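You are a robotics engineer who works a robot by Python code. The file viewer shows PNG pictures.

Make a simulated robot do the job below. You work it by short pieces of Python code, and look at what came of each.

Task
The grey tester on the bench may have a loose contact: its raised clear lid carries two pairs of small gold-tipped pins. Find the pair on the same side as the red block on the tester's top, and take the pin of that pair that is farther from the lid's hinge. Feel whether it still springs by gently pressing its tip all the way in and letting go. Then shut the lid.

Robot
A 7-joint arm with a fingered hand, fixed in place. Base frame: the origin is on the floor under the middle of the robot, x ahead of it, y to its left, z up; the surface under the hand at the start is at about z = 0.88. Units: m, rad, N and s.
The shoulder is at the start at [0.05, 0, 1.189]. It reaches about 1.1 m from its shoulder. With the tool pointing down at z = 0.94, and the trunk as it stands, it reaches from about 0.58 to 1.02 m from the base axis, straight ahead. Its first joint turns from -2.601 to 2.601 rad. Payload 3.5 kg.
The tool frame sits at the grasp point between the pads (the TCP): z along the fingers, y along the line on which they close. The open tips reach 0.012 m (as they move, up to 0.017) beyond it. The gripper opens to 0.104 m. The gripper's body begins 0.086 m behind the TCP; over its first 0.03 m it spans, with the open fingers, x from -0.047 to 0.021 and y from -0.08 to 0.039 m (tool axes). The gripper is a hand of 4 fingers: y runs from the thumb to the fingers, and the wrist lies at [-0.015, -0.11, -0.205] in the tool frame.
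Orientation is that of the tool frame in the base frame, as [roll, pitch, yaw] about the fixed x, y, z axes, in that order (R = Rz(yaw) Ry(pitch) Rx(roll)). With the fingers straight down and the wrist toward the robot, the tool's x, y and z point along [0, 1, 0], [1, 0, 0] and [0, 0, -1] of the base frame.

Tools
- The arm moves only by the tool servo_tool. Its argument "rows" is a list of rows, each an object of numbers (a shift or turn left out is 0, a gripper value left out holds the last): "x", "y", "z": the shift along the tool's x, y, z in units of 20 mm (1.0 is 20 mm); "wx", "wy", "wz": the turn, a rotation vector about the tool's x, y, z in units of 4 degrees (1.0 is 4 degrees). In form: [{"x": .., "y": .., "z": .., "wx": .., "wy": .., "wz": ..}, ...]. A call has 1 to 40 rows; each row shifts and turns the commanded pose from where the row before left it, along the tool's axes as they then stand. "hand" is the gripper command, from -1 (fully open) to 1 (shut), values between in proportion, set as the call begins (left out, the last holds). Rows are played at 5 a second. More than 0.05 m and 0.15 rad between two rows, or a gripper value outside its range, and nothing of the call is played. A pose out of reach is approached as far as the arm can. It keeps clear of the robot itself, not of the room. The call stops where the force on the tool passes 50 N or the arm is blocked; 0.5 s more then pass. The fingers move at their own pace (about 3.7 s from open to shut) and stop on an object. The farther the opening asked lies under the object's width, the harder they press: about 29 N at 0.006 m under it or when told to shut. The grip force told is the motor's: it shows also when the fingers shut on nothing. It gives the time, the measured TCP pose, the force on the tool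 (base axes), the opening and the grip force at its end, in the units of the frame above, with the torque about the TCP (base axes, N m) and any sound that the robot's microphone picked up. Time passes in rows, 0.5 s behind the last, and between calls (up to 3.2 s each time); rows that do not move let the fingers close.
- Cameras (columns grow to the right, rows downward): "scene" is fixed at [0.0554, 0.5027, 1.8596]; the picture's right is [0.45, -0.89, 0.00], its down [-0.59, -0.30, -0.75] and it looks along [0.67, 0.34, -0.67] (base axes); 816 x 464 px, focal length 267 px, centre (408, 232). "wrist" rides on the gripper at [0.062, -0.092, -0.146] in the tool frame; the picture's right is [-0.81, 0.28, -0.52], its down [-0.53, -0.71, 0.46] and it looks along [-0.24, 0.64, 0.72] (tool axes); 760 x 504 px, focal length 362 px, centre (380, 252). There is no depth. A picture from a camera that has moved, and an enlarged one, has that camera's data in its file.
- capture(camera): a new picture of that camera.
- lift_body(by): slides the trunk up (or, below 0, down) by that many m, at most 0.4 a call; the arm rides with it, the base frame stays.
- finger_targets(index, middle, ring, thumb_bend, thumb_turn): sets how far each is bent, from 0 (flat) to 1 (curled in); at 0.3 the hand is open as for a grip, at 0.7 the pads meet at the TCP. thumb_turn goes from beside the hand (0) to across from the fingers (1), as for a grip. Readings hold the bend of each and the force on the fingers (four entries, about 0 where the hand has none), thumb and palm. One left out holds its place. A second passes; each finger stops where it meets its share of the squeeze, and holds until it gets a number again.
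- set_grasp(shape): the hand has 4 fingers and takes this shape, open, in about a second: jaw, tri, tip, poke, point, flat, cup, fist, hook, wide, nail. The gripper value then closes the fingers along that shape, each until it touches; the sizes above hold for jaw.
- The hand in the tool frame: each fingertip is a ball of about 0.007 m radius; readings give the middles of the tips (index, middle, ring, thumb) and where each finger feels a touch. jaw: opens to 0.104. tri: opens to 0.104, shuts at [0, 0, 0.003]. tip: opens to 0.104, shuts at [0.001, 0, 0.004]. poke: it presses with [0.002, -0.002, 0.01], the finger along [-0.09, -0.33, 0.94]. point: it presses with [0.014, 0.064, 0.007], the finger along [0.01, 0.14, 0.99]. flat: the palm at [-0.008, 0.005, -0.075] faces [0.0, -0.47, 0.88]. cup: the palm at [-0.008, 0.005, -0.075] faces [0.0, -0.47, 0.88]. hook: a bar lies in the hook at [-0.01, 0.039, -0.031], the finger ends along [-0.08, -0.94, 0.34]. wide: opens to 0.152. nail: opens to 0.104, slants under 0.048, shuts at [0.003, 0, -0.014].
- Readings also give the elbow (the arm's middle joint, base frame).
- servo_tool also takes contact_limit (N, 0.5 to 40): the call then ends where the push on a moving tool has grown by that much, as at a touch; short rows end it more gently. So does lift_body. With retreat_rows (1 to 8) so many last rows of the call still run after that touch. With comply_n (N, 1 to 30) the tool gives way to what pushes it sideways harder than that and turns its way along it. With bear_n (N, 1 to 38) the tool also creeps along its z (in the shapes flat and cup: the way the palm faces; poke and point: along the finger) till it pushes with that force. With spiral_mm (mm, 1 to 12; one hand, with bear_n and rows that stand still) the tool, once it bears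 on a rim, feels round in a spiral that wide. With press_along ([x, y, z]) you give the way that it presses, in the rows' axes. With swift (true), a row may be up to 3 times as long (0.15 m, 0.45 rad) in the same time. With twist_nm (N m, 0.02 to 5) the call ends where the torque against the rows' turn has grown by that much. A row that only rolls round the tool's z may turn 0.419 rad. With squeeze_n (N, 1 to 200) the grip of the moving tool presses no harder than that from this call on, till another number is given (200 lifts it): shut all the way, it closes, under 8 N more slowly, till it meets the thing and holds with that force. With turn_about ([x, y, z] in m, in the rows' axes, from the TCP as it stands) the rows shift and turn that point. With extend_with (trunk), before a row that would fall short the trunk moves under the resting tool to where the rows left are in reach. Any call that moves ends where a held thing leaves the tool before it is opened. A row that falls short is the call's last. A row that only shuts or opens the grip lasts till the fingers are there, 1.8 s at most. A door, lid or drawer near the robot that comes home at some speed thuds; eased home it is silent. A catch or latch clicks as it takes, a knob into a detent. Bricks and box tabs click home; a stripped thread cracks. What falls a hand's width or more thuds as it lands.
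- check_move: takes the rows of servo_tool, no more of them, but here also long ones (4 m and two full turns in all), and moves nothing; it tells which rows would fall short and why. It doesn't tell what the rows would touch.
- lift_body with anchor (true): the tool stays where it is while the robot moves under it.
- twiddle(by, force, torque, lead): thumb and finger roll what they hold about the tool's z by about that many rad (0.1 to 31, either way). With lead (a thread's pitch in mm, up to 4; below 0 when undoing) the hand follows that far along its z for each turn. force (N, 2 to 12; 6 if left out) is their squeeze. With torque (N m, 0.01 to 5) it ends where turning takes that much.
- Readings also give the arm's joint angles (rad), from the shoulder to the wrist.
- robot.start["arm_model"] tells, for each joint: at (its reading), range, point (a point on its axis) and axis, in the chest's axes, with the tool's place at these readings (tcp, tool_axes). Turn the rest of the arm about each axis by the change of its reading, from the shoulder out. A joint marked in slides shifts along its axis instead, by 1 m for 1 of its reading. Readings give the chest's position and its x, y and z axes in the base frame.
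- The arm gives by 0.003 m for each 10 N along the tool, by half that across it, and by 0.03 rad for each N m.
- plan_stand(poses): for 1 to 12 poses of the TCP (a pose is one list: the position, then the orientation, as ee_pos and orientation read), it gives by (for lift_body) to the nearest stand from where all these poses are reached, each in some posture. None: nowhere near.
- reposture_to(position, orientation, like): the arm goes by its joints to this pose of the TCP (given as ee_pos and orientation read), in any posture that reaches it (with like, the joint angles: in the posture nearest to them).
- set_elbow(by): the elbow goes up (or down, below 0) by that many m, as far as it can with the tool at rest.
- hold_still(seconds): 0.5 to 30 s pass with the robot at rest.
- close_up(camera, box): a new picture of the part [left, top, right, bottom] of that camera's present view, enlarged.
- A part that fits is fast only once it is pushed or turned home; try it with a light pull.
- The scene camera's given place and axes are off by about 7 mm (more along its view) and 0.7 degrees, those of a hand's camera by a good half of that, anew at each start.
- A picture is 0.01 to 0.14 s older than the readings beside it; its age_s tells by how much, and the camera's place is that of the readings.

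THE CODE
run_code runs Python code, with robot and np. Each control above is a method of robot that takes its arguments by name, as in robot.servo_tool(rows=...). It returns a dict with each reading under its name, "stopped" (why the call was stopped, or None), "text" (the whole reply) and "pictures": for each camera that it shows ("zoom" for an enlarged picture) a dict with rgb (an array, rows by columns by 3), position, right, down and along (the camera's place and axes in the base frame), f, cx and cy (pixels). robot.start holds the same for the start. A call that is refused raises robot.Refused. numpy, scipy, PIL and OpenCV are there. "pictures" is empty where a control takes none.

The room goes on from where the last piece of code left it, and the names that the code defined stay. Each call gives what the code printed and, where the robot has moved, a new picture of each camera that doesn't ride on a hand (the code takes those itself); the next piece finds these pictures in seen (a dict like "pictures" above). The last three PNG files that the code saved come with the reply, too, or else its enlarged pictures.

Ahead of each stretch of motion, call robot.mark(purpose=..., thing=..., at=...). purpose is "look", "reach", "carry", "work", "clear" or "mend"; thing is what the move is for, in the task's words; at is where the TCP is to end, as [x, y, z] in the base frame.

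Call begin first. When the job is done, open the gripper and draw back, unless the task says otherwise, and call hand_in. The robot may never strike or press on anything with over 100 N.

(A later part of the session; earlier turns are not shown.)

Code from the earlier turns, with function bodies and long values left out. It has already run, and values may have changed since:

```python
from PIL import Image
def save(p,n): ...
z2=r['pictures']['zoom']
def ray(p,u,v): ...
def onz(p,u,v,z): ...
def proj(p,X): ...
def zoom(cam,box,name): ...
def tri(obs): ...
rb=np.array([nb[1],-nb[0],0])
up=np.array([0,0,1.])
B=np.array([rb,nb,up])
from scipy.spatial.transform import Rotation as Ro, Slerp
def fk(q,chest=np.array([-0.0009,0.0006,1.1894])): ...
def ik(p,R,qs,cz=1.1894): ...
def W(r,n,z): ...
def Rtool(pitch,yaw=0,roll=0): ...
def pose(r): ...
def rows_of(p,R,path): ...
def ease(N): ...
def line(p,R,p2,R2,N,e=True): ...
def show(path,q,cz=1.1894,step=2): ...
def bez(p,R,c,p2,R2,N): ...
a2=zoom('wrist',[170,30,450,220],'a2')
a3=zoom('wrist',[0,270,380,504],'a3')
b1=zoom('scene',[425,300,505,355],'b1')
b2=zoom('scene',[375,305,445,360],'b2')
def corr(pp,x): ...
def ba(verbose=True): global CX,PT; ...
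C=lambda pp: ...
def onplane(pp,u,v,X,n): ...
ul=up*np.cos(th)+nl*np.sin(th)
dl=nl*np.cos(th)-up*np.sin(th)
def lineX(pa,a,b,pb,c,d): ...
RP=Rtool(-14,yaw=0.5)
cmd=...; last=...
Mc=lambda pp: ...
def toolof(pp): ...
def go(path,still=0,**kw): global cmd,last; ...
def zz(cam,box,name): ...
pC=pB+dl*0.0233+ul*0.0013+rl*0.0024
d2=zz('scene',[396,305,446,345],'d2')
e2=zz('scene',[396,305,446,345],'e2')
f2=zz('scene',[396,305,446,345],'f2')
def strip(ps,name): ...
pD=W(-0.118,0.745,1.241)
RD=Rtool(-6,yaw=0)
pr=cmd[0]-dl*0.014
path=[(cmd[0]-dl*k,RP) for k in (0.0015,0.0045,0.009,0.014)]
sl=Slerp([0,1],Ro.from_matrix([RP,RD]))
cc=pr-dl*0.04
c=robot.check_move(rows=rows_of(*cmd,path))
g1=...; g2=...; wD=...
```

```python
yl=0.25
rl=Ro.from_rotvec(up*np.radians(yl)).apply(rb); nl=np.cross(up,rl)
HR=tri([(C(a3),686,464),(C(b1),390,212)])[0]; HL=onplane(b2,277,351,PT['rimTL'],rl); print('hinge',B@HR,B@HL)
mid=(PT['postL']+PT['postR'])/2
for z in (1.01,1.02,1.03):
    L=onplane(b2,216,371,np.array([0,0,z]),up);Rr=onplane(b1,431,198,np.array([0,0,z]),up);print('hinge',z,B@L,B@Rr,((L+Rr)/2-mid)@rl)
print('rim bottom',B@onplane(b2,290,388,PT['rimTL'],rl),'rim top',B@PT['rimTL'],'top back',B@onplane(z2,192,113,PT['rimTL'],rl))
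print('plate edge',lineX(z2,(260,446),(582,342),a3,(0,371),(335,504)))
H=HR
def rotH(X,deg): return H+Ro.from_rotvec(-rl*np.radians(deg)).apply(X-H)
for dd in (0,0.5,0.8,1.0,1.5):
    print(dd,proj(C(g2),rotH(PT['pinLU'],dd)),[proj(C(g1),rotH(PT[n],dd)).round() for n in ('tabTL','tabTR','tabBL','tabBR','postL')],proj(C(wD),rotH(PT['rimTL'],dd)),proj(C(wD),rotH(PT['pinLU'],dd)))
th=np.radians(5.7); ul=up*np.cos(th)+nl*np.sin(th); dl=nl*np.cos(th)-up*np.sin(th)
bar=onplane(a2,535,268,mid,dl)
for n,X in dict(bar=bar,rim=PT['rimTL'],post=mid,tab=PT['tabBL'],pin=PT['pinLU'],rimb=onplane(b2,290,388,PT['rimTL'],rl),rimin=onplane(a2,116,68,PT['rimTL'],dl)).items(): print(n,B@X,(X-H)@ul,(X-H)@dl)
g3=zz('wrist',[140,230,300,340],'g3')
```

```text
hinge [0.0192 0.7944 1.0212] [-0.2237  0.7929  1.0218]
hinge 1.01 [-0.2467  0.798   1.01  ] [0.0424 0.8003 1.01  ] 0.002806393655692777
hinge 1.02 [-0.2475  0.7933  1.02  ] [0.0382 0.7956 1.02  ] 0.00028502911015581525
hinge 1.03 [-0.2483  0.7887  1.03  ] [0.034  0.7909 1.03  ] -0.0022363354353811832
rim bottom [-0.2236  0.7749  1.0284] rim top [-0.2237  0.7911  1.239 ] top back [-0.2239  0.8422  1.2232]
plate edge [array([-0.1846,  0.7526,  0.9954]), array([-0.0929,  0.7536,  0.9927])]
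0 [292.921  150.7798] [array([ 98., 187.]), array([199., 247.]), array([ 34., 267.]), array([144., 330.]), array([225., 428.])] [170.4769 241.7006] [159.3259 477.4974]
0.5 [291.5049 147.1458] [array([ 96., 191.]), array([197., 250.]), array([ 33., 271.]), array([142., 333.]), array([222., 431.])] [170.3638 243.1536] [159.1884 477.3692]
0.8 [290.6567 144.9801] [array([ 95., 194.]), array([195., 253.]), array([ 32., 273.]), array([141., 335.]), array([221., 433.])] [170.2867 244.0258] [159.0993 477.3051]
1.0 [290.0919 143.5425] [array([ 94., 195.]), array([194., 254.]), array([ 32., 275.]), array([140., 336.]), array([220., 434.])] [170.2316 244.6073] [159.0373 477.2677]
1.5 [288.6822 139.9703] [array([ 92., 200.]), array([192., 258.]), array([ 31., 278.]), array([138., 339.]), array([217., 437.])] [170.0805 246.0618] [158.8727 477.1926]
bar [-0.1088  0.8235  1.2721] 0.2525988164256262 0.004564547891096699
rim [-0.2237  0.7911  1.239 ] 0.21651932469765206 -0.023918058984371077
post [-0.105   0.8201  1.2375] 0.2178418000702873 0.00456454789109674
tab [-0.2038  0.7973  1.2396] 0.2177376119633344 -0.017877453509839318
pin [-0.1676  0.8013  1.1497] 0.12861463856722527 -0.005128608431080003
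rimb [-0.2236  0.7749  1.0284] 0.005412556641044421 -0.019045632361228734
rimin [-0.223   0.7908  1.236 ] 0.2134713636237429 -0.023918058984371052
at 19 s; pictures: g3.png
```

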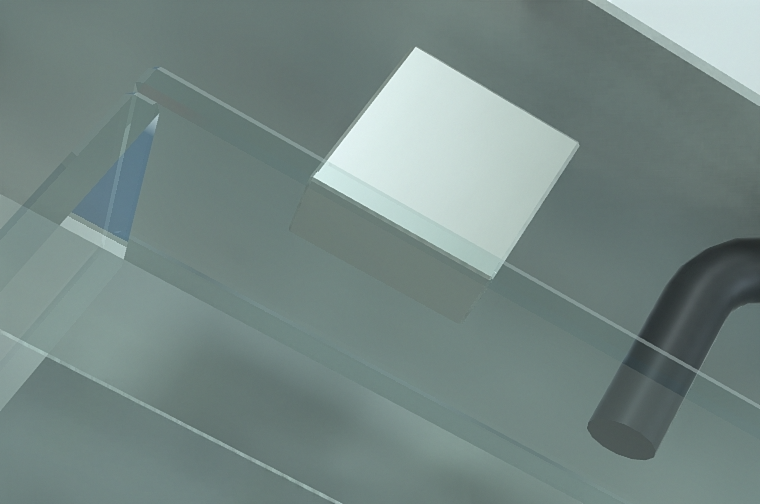

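```python
def lidax(th):
    t=np.radians(th); return -nl*np.cos(t)+up*np.sin(t), nl*np.sin(t)+up*np.cos(t)
def LP(th,u,d,r=-0.118):
    a,b=lidax(th); X=H+a*u+b*d; return X+rl*(r-X@rb)
TH0=96.8
pE=LP(TH0,0.2155,-0.014);RE=Rtool(-7,yaw=0)
print(B@pE)
st1=[(LP(TH0-23*k,0.2155,-0.014),Rtool(-7+12*k)) for k in ease(14)]
st2=[(LP(73.8*(1-k),0.2526,0.0046),Rtool(-30-35*k)) for k in ease(24)]
reg=line(*st1[-1],*st2[0],10)
for cz in (1.1894,0.93):
    print('trunk',cz)
    q=show(st1,np.array(last['joint angles']),cz,step=6);q=show(reg,q,cz,step=3);q=show(st2,q,cz,step=4)
eul=lambda R:Ro.from_matrix(R).as_euler('xyz').tolist()
print(robot.plan_stand(poses=[a.tolist()+eul(b) for a,b in (st1[0],st1[-1],st2[0],st2[10],st2[16],st2[-1])])['text'])
zt=zz('scene',[360,280,700,464],'zt')
```

```text
[-0.118   0.8054  1.2368]
trunk 1.1894
0 tcp [-0.118   0.8042  1.2369] wrist [-0.103   0.5876  1.152 ] q [-1.02  1.5   0.09  0.09 -2.78 -0.64  2.72]
6 tcp [-0.118   0.7622  1.2348] wrist [-0.103   0.5553  1.1284] q [-1.04  1.46  0.07  0.07 -2.84 -0.78  2.77]
12 tcp [-0.118   0.7214  1.2246] wrist [-0.103   0.5264  1.0978] q [-1.05  1.39  0.06  0.06 -2.89 -0.94  2.81]
13 tcp [-0.118   0.7203  1.2242] wrist [-0.103   0.5256  1.0968] q [-1.05  1.39  0.06  0.06 -2.89 -0.95  2.81]
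0 tcp [-0.118   0.7204  1.2253] wrist [-0.103   0.5236  1.1013] q [-1.05  1.4   0.06  0.06 -2.88 -0.93  2.8 ]
3 tcp [-0.118   0.7223  1.2384] wrist [-0.103   0.5049  1.1557] q [-1.07  1.5   0.05  0.05 -2.72 -0.65  2.66]
6 tcp [-0.118   0.7249  1.2559] wrist [-0.103   0.4934  1.233 ] q [-1.07  1.66  0.04  0.04 -2.11 -0.33  2.06]
9 tcp [-0.118   0.7262  1.2646] wrist [-0.103   0.4937  1.2725] q [-1.07  1.74  0.04  0.04 -1.42 -0.29  1.37]
0 tcp [-0.118   0.7262  1.2646] wrist [-0.103   0.4937  1.2725] q [-1.07  1.74  0.04  0.04 -1.42 -0.29  1.37]
4 tcp [-0.118   0.6934  1.253 ] wrist [-0.103   0.4619  1.2761] q [-1.09  1.76  0.03  0.03 -1.18 -0.34  1.14]
8 tcp [-0.118   0.6365  1.2189] wrist [-0.103   0.4097  1.2706] q [-1.13  1.77  0.    0.   -0.93 -0.44  0.91]
12 tcp [-0.118   0.5828  1.16  ] wrist [-0.103   0.3662  1.2452] q [-1.17  1.72 -0.02 -0.02 -0.81 -0.54  0.83]
16 tcp [-0.118   0.5512  1.0917] wrist [-0.103   0.3489  1.2066] q [-1.19  1.62 -0.03 -0.03 -0.76 -0.58  0.83]
20 tcp [-0.118   0.5419  1.0397] wrist [-0.103   0.3519  1.1741] q [-1.19  1.52 -0.03 -0.03 -0.72 -0.57  0.83]
23 tcp [-0.118   0.5412  1.0258] wrist [-0.103   0.3549  1.1651] q [-1.19  1.5  -0.03 -0.03 -0.71 -0.57  0.82]
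trunk 0.93
0 tcp [-0.118   0.8042  1.2369] wrist [-0.103   0.5876  1.152 ] q [-1.02  1.94  0.11  0.11 -2.24 -0.27  2.13]
6 tcp [-0.118   0.7622  1.2348] wrist [-0.103   0.5553  1.1284] q [-1.04  1.92  0.09  0.09 -2.51 -0.36  2.39]
12 tcp [-0.118   0.7214  1.2246] wrist [-0.103   0.5264  1.0978] q [-1.05  1.89  0.07  0.07 -2.69 -0.48  2.55]
13 tcp [-0.118   0.7203  1.2242] wrist [-0.103   0.5256  1.0968] q [-1.05  1.89  0.07  0.07 -2.69 -0.48  2.55]
0 tcp [-0.118   0.7204  1.2253] wrist [-0.103   0.5236  1.1013] q [-1.06  1.89  0.07  0.07 -2.66 -0.46  2.52]
3 tcp [-0.118   0.7223  1.2384] wrist [-0.103   0.5049  1.1557] q [-1.07  2.    0.07  0.07 -1.96 -0.27  1.83]
6 tcp [-0.118   0.7249  1.2559] wrist [-0.103   0.4934  1.233 ] q [-1.07  2.13  0.08  0.08 -0.77 -0.41  0.66]
9 tcp [-0.118   0.7262  1.2646] wrist [-0.103   0.4937  1.2725] q [-1.07  2.19  0.09  0.09 -0.56 -0.57  0.45]
0 tcp [-0.118   0.7262  1.2646] wrist [-0.103   0.4937  1.2725] q [-1.07  2.19  0.09  0.09 -0.56 -0.57  0.45]
4 tcp [-0.118   0.6934  1.253 ] wrist [-0.103   0.4619  1.2761] q [-1.09  2.23  0.08  0.08 -0.52 -0.67  0.4 ]
8 tcp [-0.118   0.6365  1.2189] wrist [-0.103   0.4097  1.2706] q [-1.13  2.28  0.06  0.06 -0.48 -0.84  0.36]
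12 tcp [-0.118   0.5828  1.16  ] wrist [-0.103   0.3662  1.2452] q [-1.17  2.29  0.04  0.04 -0.46 -1.01  0.35]
16 tcp [-0.118   0.5512  1.0917] wrist [-0.103   0.3489  1.2066] q [-1.19  2.25  0.02  0.02 -0.43 -1.11  0.36]
20 tcp [-0.118   0.5419  1.0397] wrist [-0.103   0.3519  1.1741] q [-1.19  2.19  0.01  0.01 -0.4  -1.14  0.37]
23 tcp [-0.118   0.5412  1.0258] wrist [-0.103   0.3549  1.1651] q [-1.19  2.16  0.01  0.01 -0.39 -1.15  0.37]
by: -0.3
at 19 s; pictures: scene, zt.png
```

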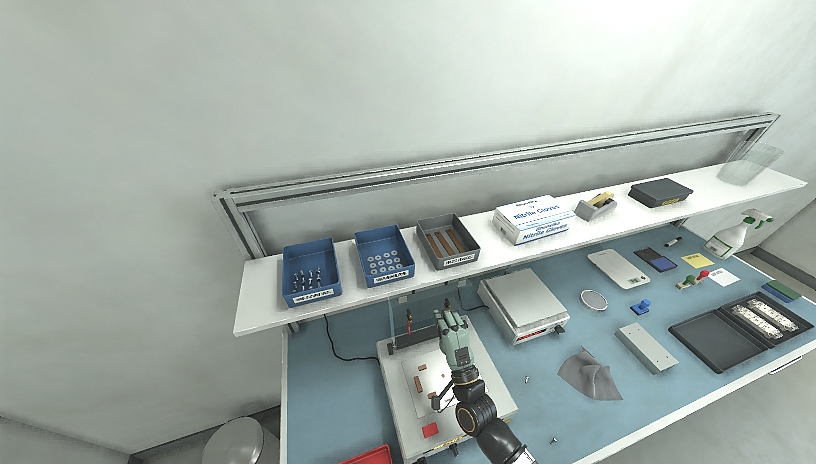

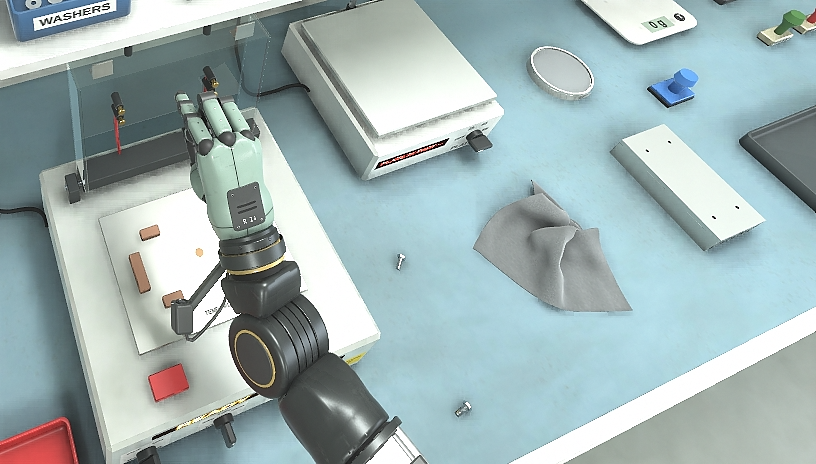

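```python
robot.mark(purpose='reach',thing="the lid's front edge",at=pE.tolist())
last=robot.lift_body(by=-0.28,anchor=True); print(last['text'])
p,R=pose(last); print(B@(p-pD),np.degrees(Ro.from_matrix(R@RD.T).as_rotvec()))
if (B@p)[1]<0.755:
    last=robot.set_grasp(shape='jaw'); print(last['text'])
p,R=pose(last); print(B@(p-pD),np.degrees(Ro.from_matrix(R@RD.T).as_rotvec()))
wE=robot.capture(camera='wrist')['pictures']['wrist']; wE['cam']='w'; save(wE,'wE.png')
print(B@(toolof(wE)[0]-toolof(wD)[0]))
```

```text
time: 24.1
ee_pos: [0.4476, 0.6088, 1.2412]
orientation: [1.68, 0.0, 2.347]
ft_force: [-0.9, 0.7, 0.3]
moment: [0.01, -0.01, -0.01]
width: 0.0
finger_force: 0.0
shape: poke
bend: [0.71, 0.93, 0.95, 1.0, 1.0]
finger forces: [0.0, 0.0, 0.1, 0.0, 0.1, 0.0]
fingertips: [[0.002, 0.0004, 0.0021], [-0.0086, -0.0036, -0.0474], [-0.0251, -0.0071, -0.0559], [0.0058, -0.0042, -0.0413]]
joint angles: [-1.051, 2.018, 0.084, 0.084, -1.993, -0.257, 1.864]
elbow: [0.2577, 0.3666, 1.1104]
trunk travel left (down, up): [-0.394, 0.316]
chest position: [-0.0005, 0.0005, 0.9078]
chest axes: [[1.0, 0.0, 0.0007], [0.0, 1.0, -0.0011], [-0.0007, 0.0011, 1.0]]
[0.0001 0.0014 0.0002] [-0.1803  0.183  -0.2268]
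time: 25.0
ee_pos: [0.4475, 0.6088, 1.2409]
orientation: [1.679, 0.001, 2.35]
ft_force: [0.2, 0.2, -0.3]
moment: [0.01, 0.02, 0.0]
width: 0.0957
finger_force: 0.2
shape: jaw
bend: [0.32, 0.33, 0.35, 0.34, 0.98]
finger forces: [0.0, 0.0, 0.0, 0.1, 0.0, 0.1]
fingertips: [[0.0048, 0.0559, 0.0043], [-0.0106, 0.0555, 0.0045], [-0.0272, 0.0527, 0.0008], [-0.0002, -0.0556, 0.0028]]
joint angles: [-1.051, 2.018, 0.084, 0.084, -1.997, -0.257, 1.868]
elbow: [0.2577, 0.3666, 1.1104]
trunk travel left (down, up): [-0.394, 0.316]
chest position: [-0.0005, 0.0005, 0.908]
chest axes: [[1.0, 0.0, 0.0007], [0.0, 1.0, -0.0011], [-0.0007, 0.0011, 1.0]]
[ 0.      0.0013 -0.0001] [-0.1811  0.1017 -0.055 ]
[-0.0006 -0.0002  0.0003]
at 25 s; pictures: scene, wE.png
```

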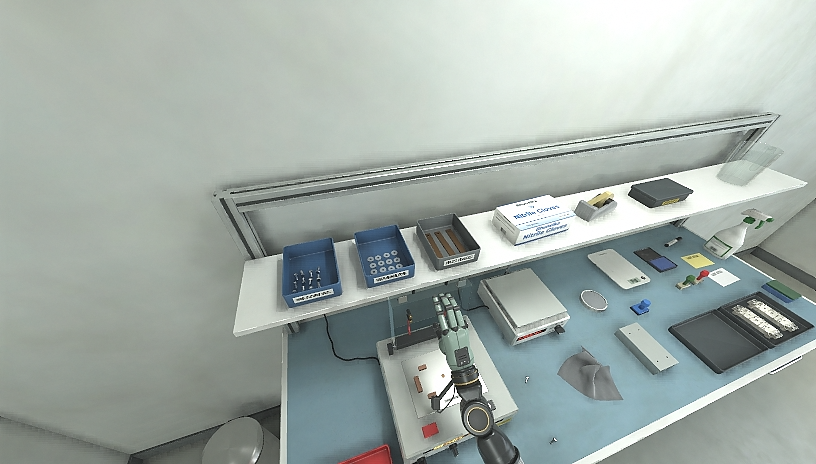

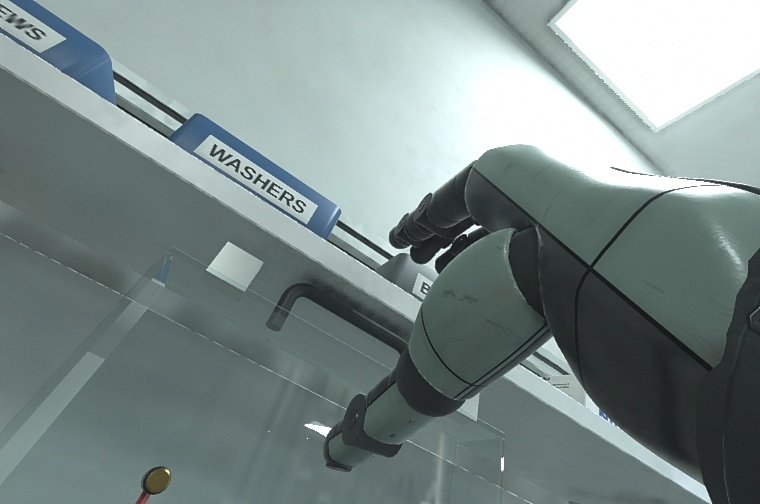

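```python
ul,dl=lidax(TH0)
hand=lambda w:float(1-2*w/0.104)
go(line(*cmd,pE-dl*0.028,RE,14),hand=hand(0.024),contact_limit=5); print(last['fingertips'])
h1=zz('wrist',[250,220,470,400],'h1'); h2=zz('scene',[385,275,475,345],'h2')
a,b=toolof(h1); print(B@(a-cmd[0]))
for pp in (h1,h2): print([proj(C(pp),X).round() for X in (LP(TH0,0.2175,-0.024),LP(TH0,0.2526,0.0046),rotH(PT['postL'],1.1),a+b@np.array(last['fingertips'][0]),a+b@np.array(last['fingertips'][3]))])
```

```text
t 29.6 stop None tcp [-0.1164  0.7765  1.2392] err [ 0.0015 -0.0011 -0.0009] F [ 0.9174  0.3584 -1.    ] ff [0.1, 0.0, 0.1, 0.0, 0.1, 0.0] w 0.0229 0.1
[[0.0054, 0.0185, 0.0038], [-0.0111, 0.0196, 0.0036], [-0.0287, 0.0191, -0.0001], [-0.0007, -0.0192, 0.0027]]
[0.0002 0.0002 0.0026]
[array([400., 309.]), array([384., 213.]), array([175., 262.]), array([445., 185.]), array([418., 382.])]
[array([404., 147.]), array([381.,  39.]), array([298., 119.]), array([407., 143.]), array([420., 204.])]
at 30 s; pictures: scene, h1.png, h2.png
```

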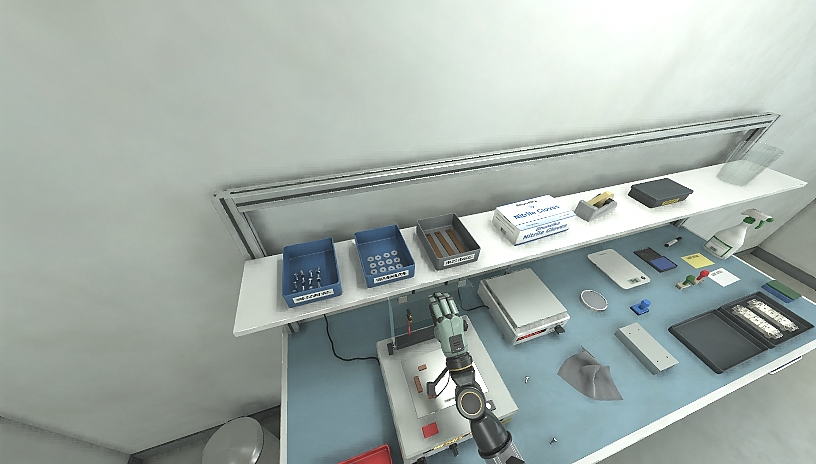

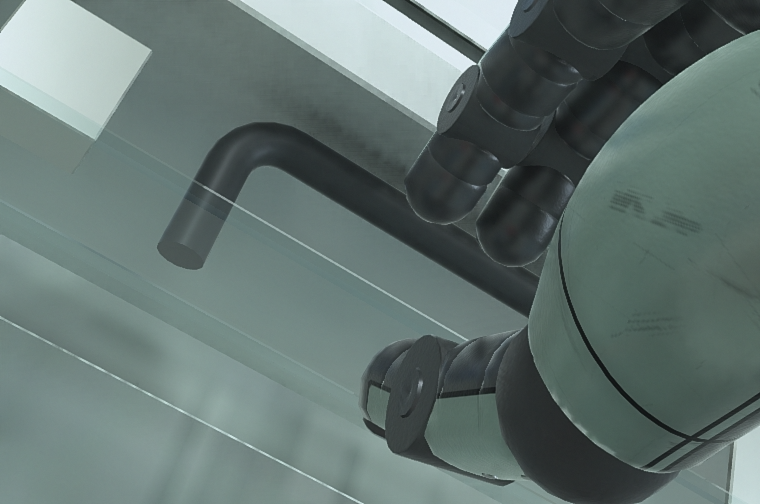

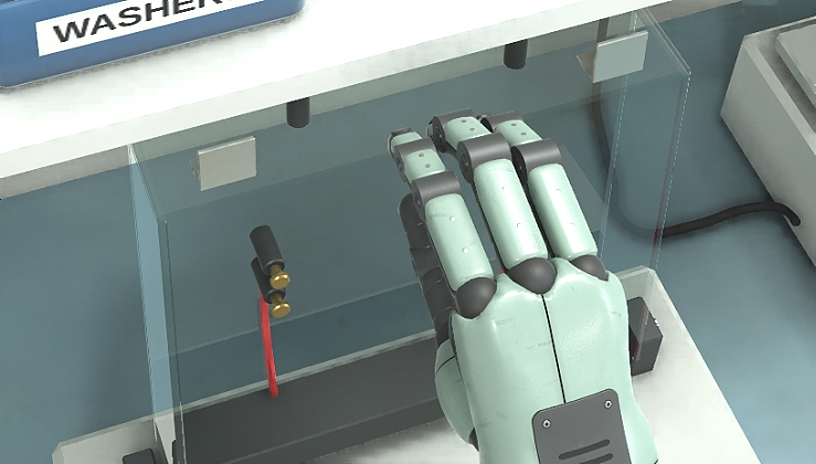

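```python
a,b=toolof(h1); a=a-up*0.0015
for n,o in dict(iDIP=[(C(h1),456,99),(C(h2),396,160)],mDIP=[(C(h1),530,138),(C(h2),435,133)],iPIP=[(C(h1),528,3),(C(h2),416,198)]).items():
    X,e=tri(o);print(n,b.T@(X-up*0.0015-a),e)
print('shelf low',lineX(zc,(0,362),(816,140),h1,(228,0),(436,131)))
print('shelf top',lineX(zc,(0,346),(816,127),h1,(342,0),(472,68)))
print('shelf edge in tool at pE',RE.T@(W(-0.11,0.805,1.2795)-pE))
```

```text
iDIP [ 0.0146  0.026  -0.0092] [0.0006, 0.0006]
mDIP [-0.0033  0.031  -0.0056] [0.0007, 0.0007]
iPIP [ 0.0166  0.0312 -0.0331] [0.0001, 0.0001]
shelf low [array([-0.1733,  0.8041,  1.282 ]), array([-0.1219,  0.8045,  1.2825])]
shelf top [array([-0.1529,  0.8047,  1.2979]), array([-0.1203,  0.8031,  1.3007])]
shelf edge in tool at pE [-0.008   0.0423 -0.0056]
at 30 s; pictures: none, as the robot has not moved
```

```python
pE=LP(TH0,0.215,-0.016)
robot.mark(purpose='reach',thing="the lid's front edge",at=pE.tolist())
go(line(*cmd,pE,RE,7),hand=hand(0.015),contact_limit=4); print(last['fingertips'],last.get('touch'))
if not last['stopped'] and max(last['finger forces'])<1:
    last=robot.servo_tool(rows=[{'x':0}],hand=1,squeeze_n=10); print(last['text'])
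i1=zz('wrist',[250,220,470,400],'i1'); i2=zz('scene',[385,275,475,345],'i2')
```

```text
t 31.5 stop None tcp [-0.1171  0.8054  1.2354] err [ 0.0009  0.002  -0.0011] F [ 0.0718 -0.2118 -0.7   ] ff [0.0, 0.1, 0.0, 0.0, 0.0, 0.1] w 0.0149 0.1
[[0.0065, 0.0142, 0.0044], [-0.0109, 0.0141, 0.0039], [-0.0282, 0.0148, 0.0], [-0.0001, -0.0159, 0.003]] None
time: 32.7
ee_pos: [0.4907, 0.6495, 1.2373]
orientation: [1.696, -0.002, 2.348]
ft_force: [1.3, 0.5, 3.3]
mean force: [0.49, 0.2, 1.41]
moment: [-0.03, -0.04, 0.01]
width: 0.0009
finger_force: 9.9
shape: jaw
bend: [0.7, 0.7, 0.7, 0.69, 1.0]
finger forces: [6.2, 3.2, 1.2, 0.0, 7.4, 0.0]
fingertips: [[0.0058, 0.0057, 0.0038], [-0.0107, 0.0068, 0.0045], [-0.0268, 0.0068, -0.0005], [0.0001, -0.0073, 0.0028]]
touch: [[0.0065, 0.0022, 0.0043], [-0.011, 0.0015, 0.0032], [-0.0265, 0.0021, 0.0003], [-0.0009, -0.0015, 0.0024]]
joint angles: [-1.023, 1.977, 0.11, 0.11, -2.1, -0.248, 1.991]
elbow: [0.2981, 0.4055, 1.1154]
joints allow a turn about the tool's z of: [2.443, -0.175]
trunk travel left (down, up): [-0.394, 0.316]
chest position: [-0.0004, 0.0004, 0.908]
chest axes: [[1.0, -0.0001, 0.0007], [0.0001, 1.0, -0.001], [-0.0007, 0.001, 1.0]]
at 33 s; pictures: scene, i1.png, i2.png
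```

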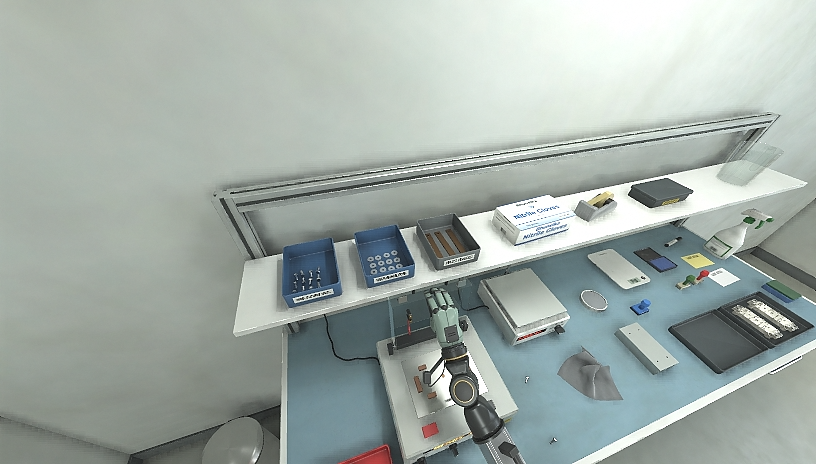

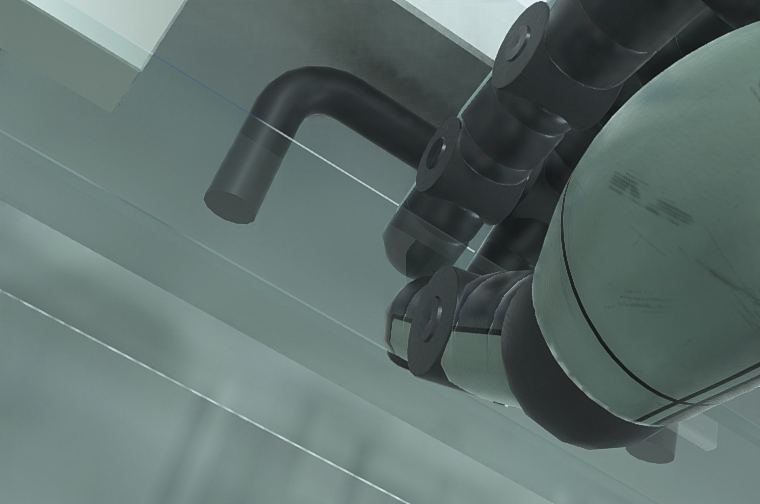

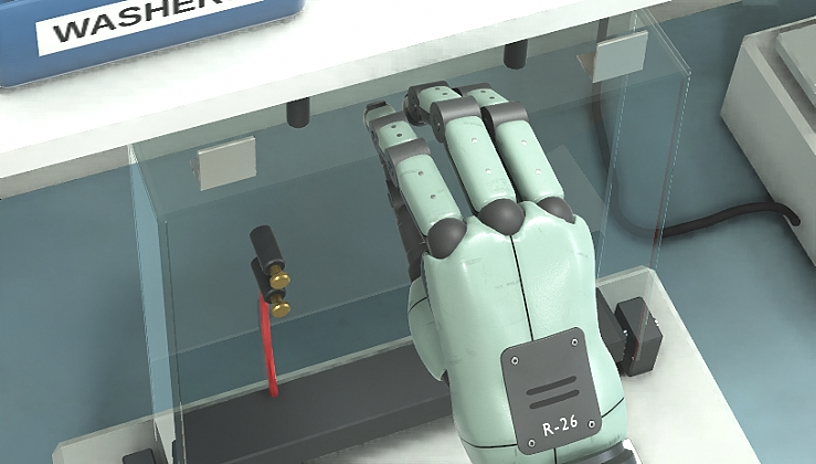

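```python
TH1=75.0
off=np.array([0,0,0.0035])
path=[]
for k in ease(14):
    Rk=Rtool(-7+9*k); path.append((LP(TH0+(TH1-TH0)*k,0.215+0.0004*k,-0.0125)-Rk@off,Rk))
robot.mark(purpose='work',thing='draw the lid out from under the shelf',at=path[-1][0].tolist())
go(path,contact_limit=12); print(last['text'])
j1=zz('wrist',[250,220,470,400],'j1'); j2=zz('scene',[375,275,495,375],'j2')
for t in (74,75,76,77): print(t,[proj(C(j2),rotH(PT[n],t-95.7)).round() for n in ('tabTL','tabBR','pinLU')],proj(C(j1),rotH(PT['postL'],t-95.7)).round())
```

```text
t 37.1 stop None tcp [-0.1172  0.7225  1.2263] err [ 0.0008 -0.      0.0004] F [1.9058 0.6464 2.2   ] ff [7.3, 3.2, 0.4, 0.0, 8.9, 0.0] w 0.0 10.1
time: 37.1
ee_pos: [0.4311, 0.5915, 1.2263]
orientation: [1.537, 0.001, 2.349]
ft_force: [1.8, -0.9, 2.2]
moment: [0.0, -0.07, 0.01]
width: 0.0
finger_force: 10.1
shape: jaw
bend: [0.69, 0.7, 0.7, 0.69, 1.0]
finger forces: [7.3, 3.2, 0.4, 0.0, 8.9, 0.0]
fingertips: [[0.0058, 0.0053, 0.0049], [-0.0107, 0.0066, 0.0036], [-0.0286, 0.0057, -0.0006], [0.0002, -0.009, 0.0034]]
touch: [[0.006, 0.0011, 0.0064], [-0.0106, 0.0017, 0.0058], [-0.0283, -0.0002, 0.0018], [0.0009, -0.0043, 0.0007]]
joint angles: [-1.054, 1.95, 0.072, 0.072, -2.543, -0.384, 2.402]
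elbow: [0.2558, 0.3592, 1.0695]
joints allow a turn about the tool's z of: [2.269, -0.175]
trunk travel left (down, up): [-0.394, 0.316]
chest position: [-0.0003, 0.0003, 0.908]
chest axes: [[1.0, 0.0, 0.0006], [0.0, 1.0, -0.0009], [-0.0006, 0.0009, 1.0]]
74 [array([291., 267.]), array([327., 264.]), array([322., 273.])] [244. 193.]
75 [array([288., 259.]), array([325., 257.]), array([321., 269.])] [238. 197.]
76 [array([286., 251.]), array([323., 250.]), array([320., 265.])] [232. 202.]
77 [array([284., 243.]), array([321., 243.]), array([319., 262.])] [226. 206.]
at 37 s; pictures: scene, j1.png, j2.png
```

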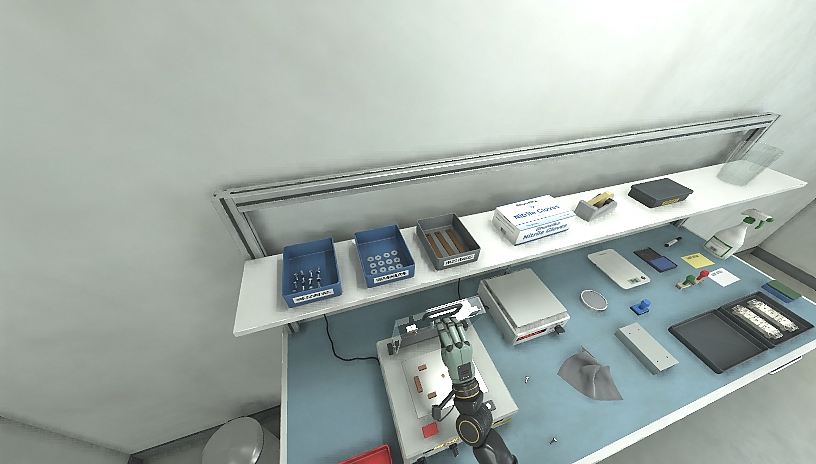

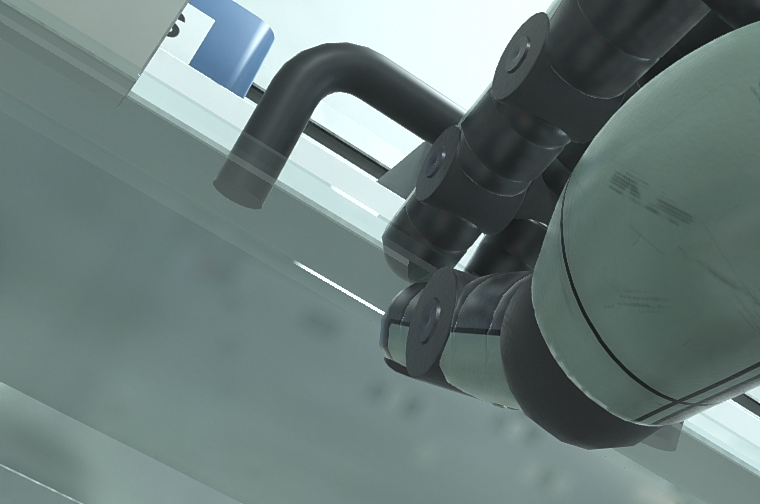

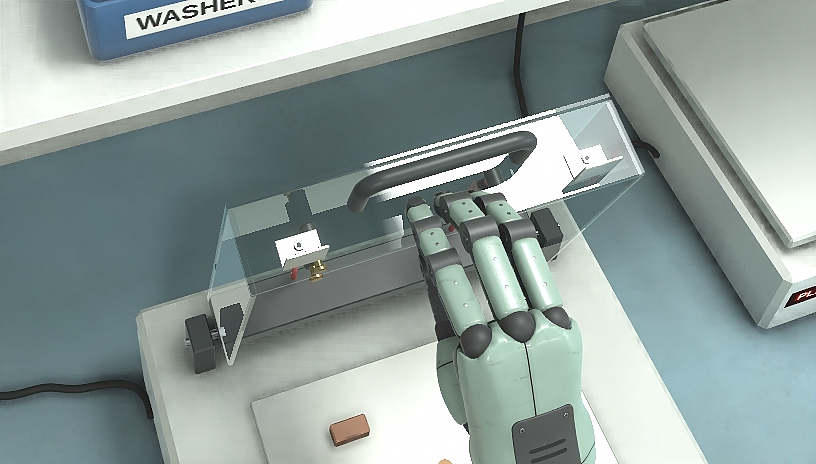

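```python
robot.mark(purpose='clear',thing="let go of the lid's edge",at=cmd[0].tolist())
last=robot.servo_tool(rows=[{'x':0}],hand=hand(0.016)); print(last['text'])
k1=zz('wrist',[250,220,470,400],'k1'); k2=zz('scene',[375,275,495,375],'k2')
for t in (73,74,75): print(t,proj(C(k2),LP(t,0.2526,0.0046,-0.105)),proj(C(k1),LP(t,0.2526,0.0046,-0.13)))
```

```text
time: 38.5
ee_pos: [0.4313, 0.5913, 1.2261]
orientation: [1.538, 0.001, 2.349]
ft_force: [0.3, -0.4, -0.6]
mean force: [0.59, -0.37, 1.09]
moment: [0.0, 0.0, -0.03]
width: 0.0143
finger_force: 0.0
shape: jaw
bend: [0.63, 0.64, 0.64, 0.65, 1.0]
finger forces: [0.0, 0.0, 0.0, 0.0, 0.0, 0.0]
fingertips: [[0.0054, 0.0166, 0.0041], [-0.0107, 0.0155, 0.0038], [-0.0277, 0.0156, -0.0002], [-0.0004, -0.0171, 0.0032]]
joint angles: [-1.054, 1.95, 0.072, 0.072, -2.536, -0.38, 2.396]
elbow: [0.2558, 0.3592, 1.0695]
joints allow a turn about the tool's z of: [2.269, -0.175]
trunk travel left (down, up): [-0.394, 0.316]
chest position: [-0.0005, 0.0005, 0.908]
chest axes: [[1.0, 0.0, 0.0007], [0.0, 1.0, -0.0011], [-0.0007, 0.0011, 1.0]]
73 [455.4982 176.3385] [443.2828  92.4432]
74 [452.5396 168.5283] [433.3478  98.4515]
75 [449.5723 160.8159] [423.6307 104.5455]
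at 39 s; pictures: scene, k1.png, k2.png
```

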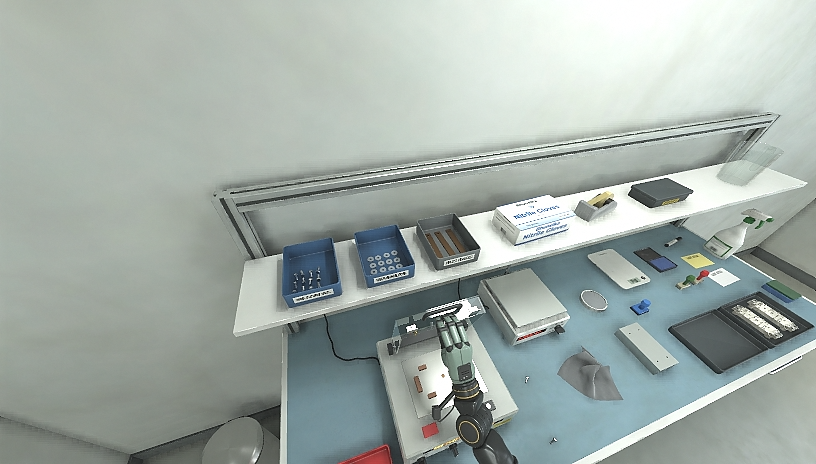

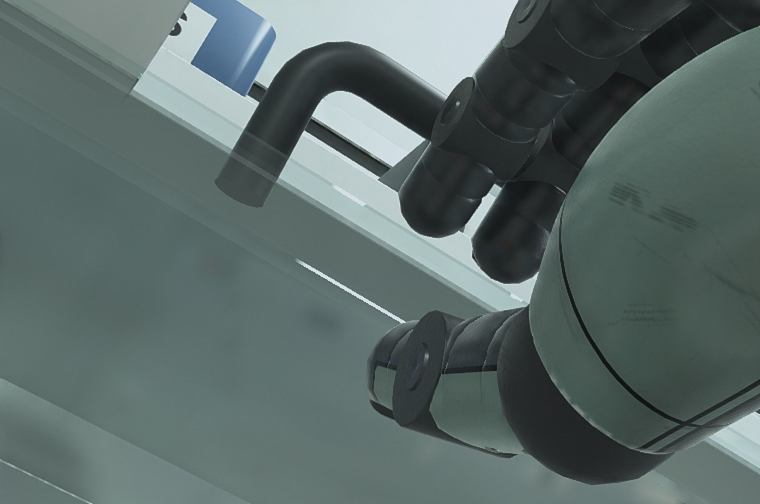

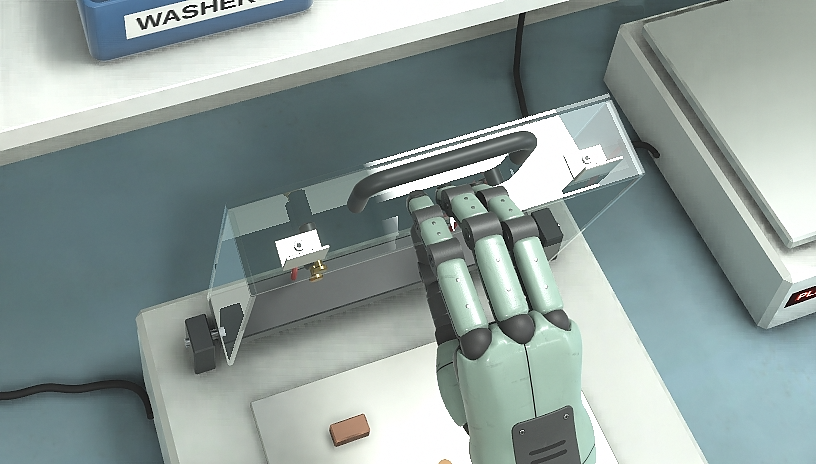

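```python
from scipy.interpolate import CubicSpline
ul,dl=lidax(TH1)
pG=LP(TH1,0.2526,0.0046,-0.117)-up*0.0005; RG_=Rtool(-38)
way=[cmd[0],cmd[0]-dl*0.018,cmd[0]-dl*0.034+ul*0.012,LP(TH1,0.262,-0.040,-0.117),pG-RG_[:,2]*0.02,pG]
ts=np.r_[0,np.cumsum([np.linalg.norm(b-a) for a,b in zip(way,way[1:])])];ts/=ts[-1]
cs=CubicSpline(ts,way)
def sm(x): x=np.clip(x,0,1);return x*x*(3-2*x)
N=22
ks=np.cumsum(np.minimum(np.minimum(np.arange(1,N+1),np.arange(N,0,-1)),3.0));ks/=ks[-1]
pathG=[(cs(k),Rtool(2-40*sm((k-0.05)/0.85))) for k in ks]
def spheres(w):
    h=w/2+0.007
    return [([0,h,0.004],.007),([0,h+0.012,-0.006],.009),([0,h+0.013,-0.033],.011),([0,-h,0.003],.008),([0,-h-0.011,-0.012],.011)]
def clear(p,R,w,th):
    u,d=lidax(th);out=[]
    for c,rad in spheres(w):
        X=p+R@np.array(c)-H;a,b=X@u,X@d
        out.append((min(np.hypot(max(0.2135-a,a-0.2175,0),max(-0.024-b,b-0.029,0)),np.hypot(max(a-0.2175,0),max(0.025-b,b-0.029,0)))-rad,np.hypot(a-0.2526,b-0.0046)-0.0056-rad))
    return np.min(out,0)
for i,(p,R) in enumerate(pathG): print(i,clear(p,R,min(0.028,0.016+0.0056*(i+2)),TH1))
print('start',clear(*cmd,0.028,TH1))
q=show(pathG,np.array(last['joint angles']),0.908,step=2)
print(robot.check_move(rows=rows_of(*cmd,pathG))['text'])
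```

```text
0 [0.0102 0.0067]
1 [0.0099 0.0106]
2 [0.01   0.0168]
3 [0.0114 0.0221]
4 [0.015 0.026]
5 [0.0199 0.0291]
6 [0.0233 0.031 ]
7 [0.0256 0.0314]
8 [0.027  0.0306]
9 [0.0279 0.0291]
10 [0.0288 0.0272]
11 [0.0296 0.0249]
12 [0.0303 0.0226]
13 [0.0306 0.0201]
14 [0.0305 0.0179]
15 [0.03  0.016]
16 [0.0289 0.0145]
17 [0.027  0.0125]
18 [0.0235 0.0079]
19 [0.0184 0.0059]
20 [0.014  0.0068]
21 [0.0116 0.008 ]
start [0.0104 0.0046]
0 tcp [-0.118   0.7208  1.2248] wrist [-0.103   0.5198  1.1077] q [-1.06  1.95  0.07  0.07 -2.54 -0.39  2.4 ]
2 tcp [-0.1179  0.7108  1.2215] wrist [-0.1029  0.509   1.1058] q [-1.06  1.95  0.07  0.07 -2.52 -0.38  2.37]
4 tcp [-0.1179  0.6975  1.2223] wrist [-0.1029  0.49    1.117 ] q [-1.07  1.98  0.06  0.06 -2.33 -0.33  2.18]
6 tcp [-0.1178  0.6866  1.2286] wrist [-0.1028  0.4707  1.1419] q [-1.09  2.04  0.06  0.06 -1.88 -0.28  1.73]
8 tcp [-0.1176  0.6816  1.2399] wrist [-0.1026  0.4574  1.1779] q [-1.09  2.12  0.06  0.06 -1.24 -0.3   1.09]
10 tcp [-0.1172  0.6827  1.2536] wrist [-0.1022  0.4525  1.2194] q [-1.1   2.19  0.07  0.07 -0.81 -0.42  0.67]
12 tcp [-0.117   0.689   1.2661] wrist [-0.102   0.4565  1.2594] q [-1.09  2.24  0.08  0.08 -0.61 -0.56  0.47]
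14 tcp [-0.1169  0.6995  1.2749] wrist [-0.1019  0.4675  1.2918] q [-1.09  2.27  0.1   0.1  -0.5  -0.68  0.37]
16 tcp [-0.117   0.712   1.2784] wrist [-0.102   0.4817  1.3118] q [-1.08  2.28  0.11  0.11 -0.44 -0.75  0.33]
18 tcp [-0.117   0.7239  1.2758] wrist [-0.102   0.4946  1.3153] q [-1.07  2.27  0.11  0.11 -0.42 -0.77  0.32]
20 tcp [-0.117   0.7317  1.2681] wrist [-0.102   0.5024  1.3076] q [-1.07  2.26  0.11  0.11 -0.42 -0.75  0.32]
21 tcp [-0.117   0.7329  1.2659] wrist [-0.102   0.5036  1.3054] q [-1.06  2.25  0.11  0.11 -0.43 -0.75  0.33]
every row is in reach
fingertips at the last pose, as now bent (base frame): [[0.445, 0.612, 1.276], [0.456, 0.6, 1.275], [0.466, 0.586, 1.278], [0.434, 0.594, 1.251]]
at 39 s; pictures: scene
```

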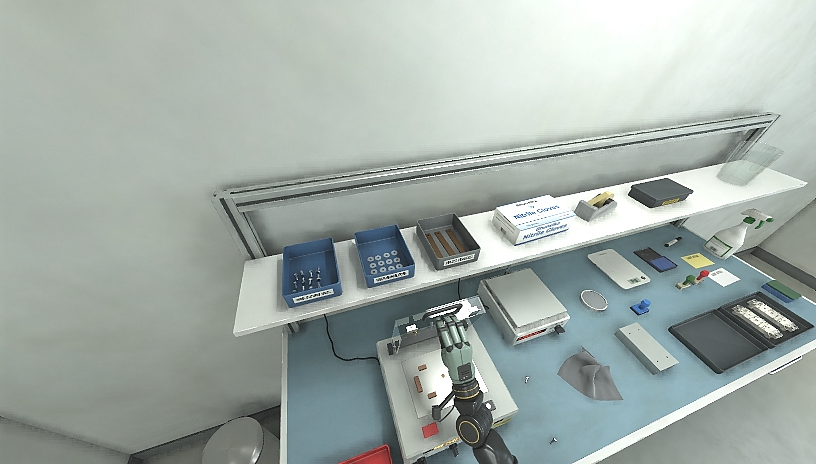

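```python
robot.mark(purpose='reach',thing="the lid's handle",at=pG.tolist())
go(pathG,hand=hand(0.028)); print(last['fingertips'],last.get('touch'),last['joint angles'])
l1=zz('wrist',[250,220,470,400],'l1'); l2=zz('scene',[375,275,495,375],'l2')
a,b=toolof(l1)
for pp in (l1,l2): print([proj(C(pp),X).round() for X in (LP(TH1,0.2526,0.0046,-0.122),LP(TH1,0.2526,0.0046,-0.14),a+b@np.array(last['fingertips'][0]),a+b@np.array(last['fingertips'][3]))])
print(b.T@(LP(TH1,0.2526,0.0046,-0.117)-a))
```

```text
t 43.3 stop None tcp [-0.1164  0.7334  1.2651] err [ 0.0006  0.0005 -0.0008] F [-0.425   0.1392 -0.3   ] ff [0.0, 0.0, 0.0, 0.1, 0.0, 0.1] w 0.0259 0.1
[[0.0058, 0.0205, 0.0039], [-0.0103, 0.0214, 0.0036], [-0.0285, 0.0231, 0.0004], [-0.0001, -0.0218, 0.0033]] None [-1.061, 2.257, 0.115, 0.115, -0.422, -0.75, 0.323]
[array([425., 265.]), array([337., 212.]), array([446., 175.]), array([409., 395.])]
[array([421., 169.]), array([390., 178.]), array([411., 130.]), array([435., 201.])]
[ 0.0006 -0.0009  0.0004]
at 43 s; pictures: scene, l1.png, l2.png
```

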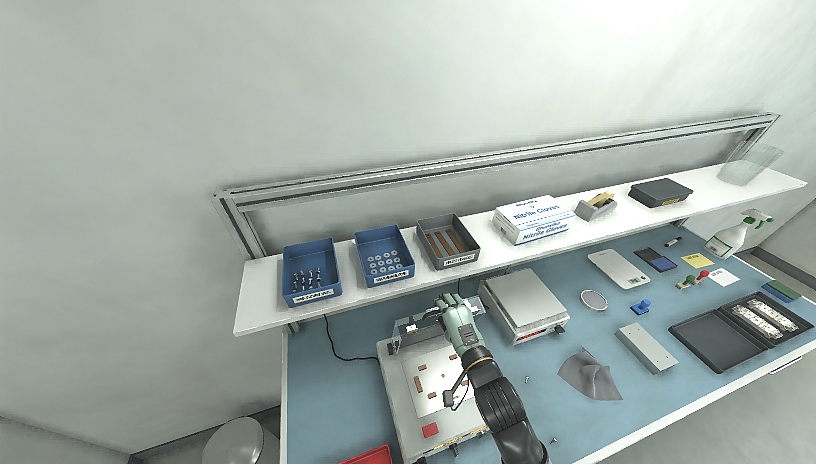

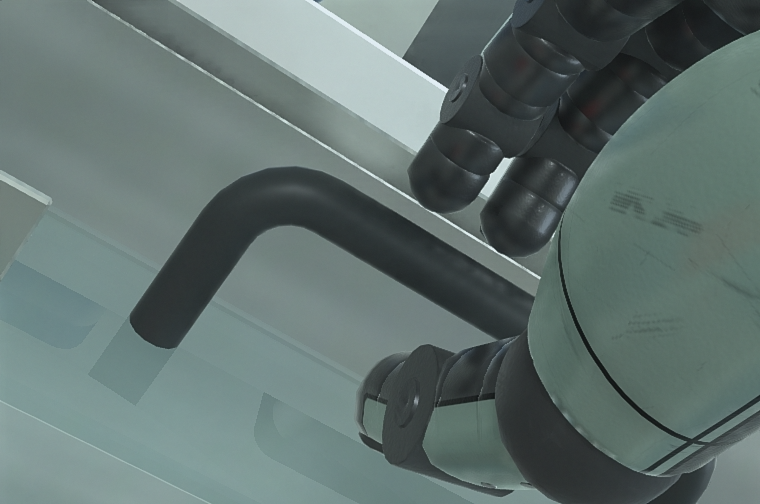

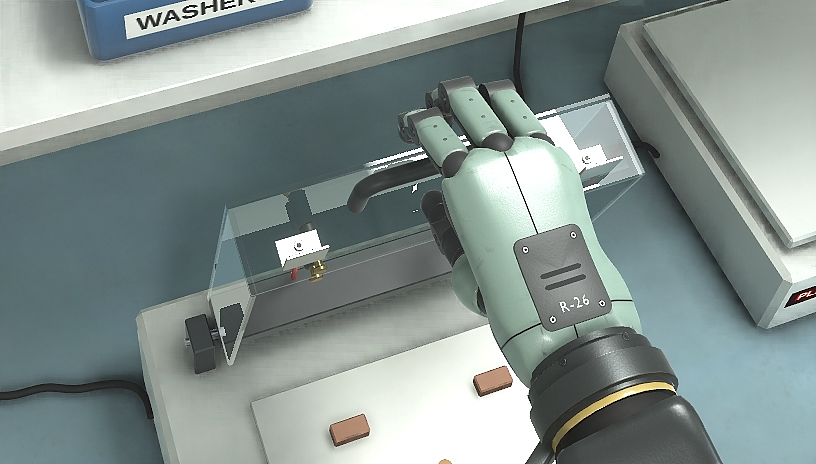

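```python
last=robot.servo_tool(rows=[{'x':0}],hand=1,squeeze_n=10); print(last['text'])
def arc(th): 
    k=(TH1-th)/TH1
    return LP(th,0.2526,0.0046,-0.117)-up*0.0005,Rtool(-38-24*sm(k*0.75)/sm(0.75))
full=[arc(TH1*(1-k)) for k in ease(30)]
show(full,np.array(last['joint angles']),0.908,step=3)
print(robot.check_move(rows=rows_of(*cmd,full))['text'])
m1=zz('wrist',[250,220,470,400],'m1')
```

```text
time: 44.7
ee_pos: [0.4395, 0.5988, 1.2648]
orientation: [2.237, 0.002, 2.352]
ft_force: [-0.6, 0.5, -0.8]
mean force: [0.0, 0.28, 0.57]
moment: [-0.07, -0.09, 0.06]
width: 0.0035
finger_force: 9.8
shape: jaw
bend: [0.68, 0.68, 0.68, 0.69, 1.0]
finger forces: [4.7, 2.3, 3.6, 0.0, 10.1, 0.0]
fingertips: [[0.0057, 0.0099, 0.0038], [-0.0108, 0.0102, 0.0038], [-0.0281, 0.0106, 0.0007], [0.0, -0.0103, 0.0028]]
touch: [[0.0061, 0.0053, 0.0028], [-0.0114, 0.0049, 0.0036], [-0.0275, 0.0045, 0.0012], [0.0003, -0.0049, 0.0026]]
joint angles: [-1.061, 2.257, 0.115, 0.115, -0.421, -0.75, 0.319]
elbow: [0.2513, 0.3566, 1.2416]
joints allow a turn about the tool's z of: [2.443, -2.793]
trunk travel left (down, up): [-0.394, 0.316]
chest position: [-0.0004, 0.0005, 0.9079]
chest axes: [[1.0, 0.0, 0.0007], [0.0, 1.0, -0.0011], [-0.0007, 0.0011, 1.0]]
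0 tcp [-0.117   0.7318  1.2656] wrist [-0.102   0.5026  1.3051] q [-1.06  2.25  0.11  0.11 -0.43 -0.75  0.33]
3 tcp [-0.117   0.7174  1.2615] wrist [-0.102   0.4882  1.3015] q [-1.07  2.26  0.11  0.11 -0.43 -0.76  0.33]
6 tcp [-0.117   0.6899  1.2509] wrist [-0.102   0.4612  1.2938] q [-1.09  2.28  0.09  0.09 -0.44 -0.8   0.33]
9 tcp [-0.117   0.6547  1.2316] wrist [-0.102   0.4277  1.2823] q [-1.12  2.3   0.08  0.08 -0.45 -0.86  0.33]
12 tcp [-0.117   0.6183  1.2024] wrist [-0.102   0.3946  1.2663] q [-1.14  2.32  0.06  0.06 -0.45 -0.93  0.33]
15 tcp [-0.117   0.5864  1.1648] wrist [-0.102   0.3682  1.2456] q [-1.17  2.32  0.05  0.05 -0.45 -1.02  0.33]
18 tcp [-0.117   0.5628  1.123 ] wrist [-0.102   0.3519  1.221 ] q [-1.19  2.31  0.03  0.03 -0.45 -1.09  0.34]
21 tcp [-0.117   0.5489  1.0826] wrist [-0.102   0.3453  1.1953] q [-1.2   2.27  0.02  0.02 -0.43 -1.12  0.35]
24 tcp [-0.117   0.5429  1.0497] wrist [-0.102   0.3453  1.1726] q [-1.2   2.23  0.01  0.01 -0.42 -1.13  0.36]
27 tcp [-0.117   0.5413  1.0295] wrist [-0.102   0.3473  1.1578] q [-1.19  2.2   0.01  0.01 -0.41 -1.13  0.37]
29 tcp [-0.117   0.5412  1.0253] wrist [-0.102   0.3479  1.1546] q [-1.19  2.2   0.01  0.01 -0.41 -1.13  0.37]
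every row is in reach
fingertips at the last pose, as now bent (base frame): [[0.306, 0.476, 1.026], [0.318, 0.464, 1.026], [0.329, 0.45, 1.029], [0.298, 0.459, 1.018]]
at 45 s; pictures: scene, m1.png
```

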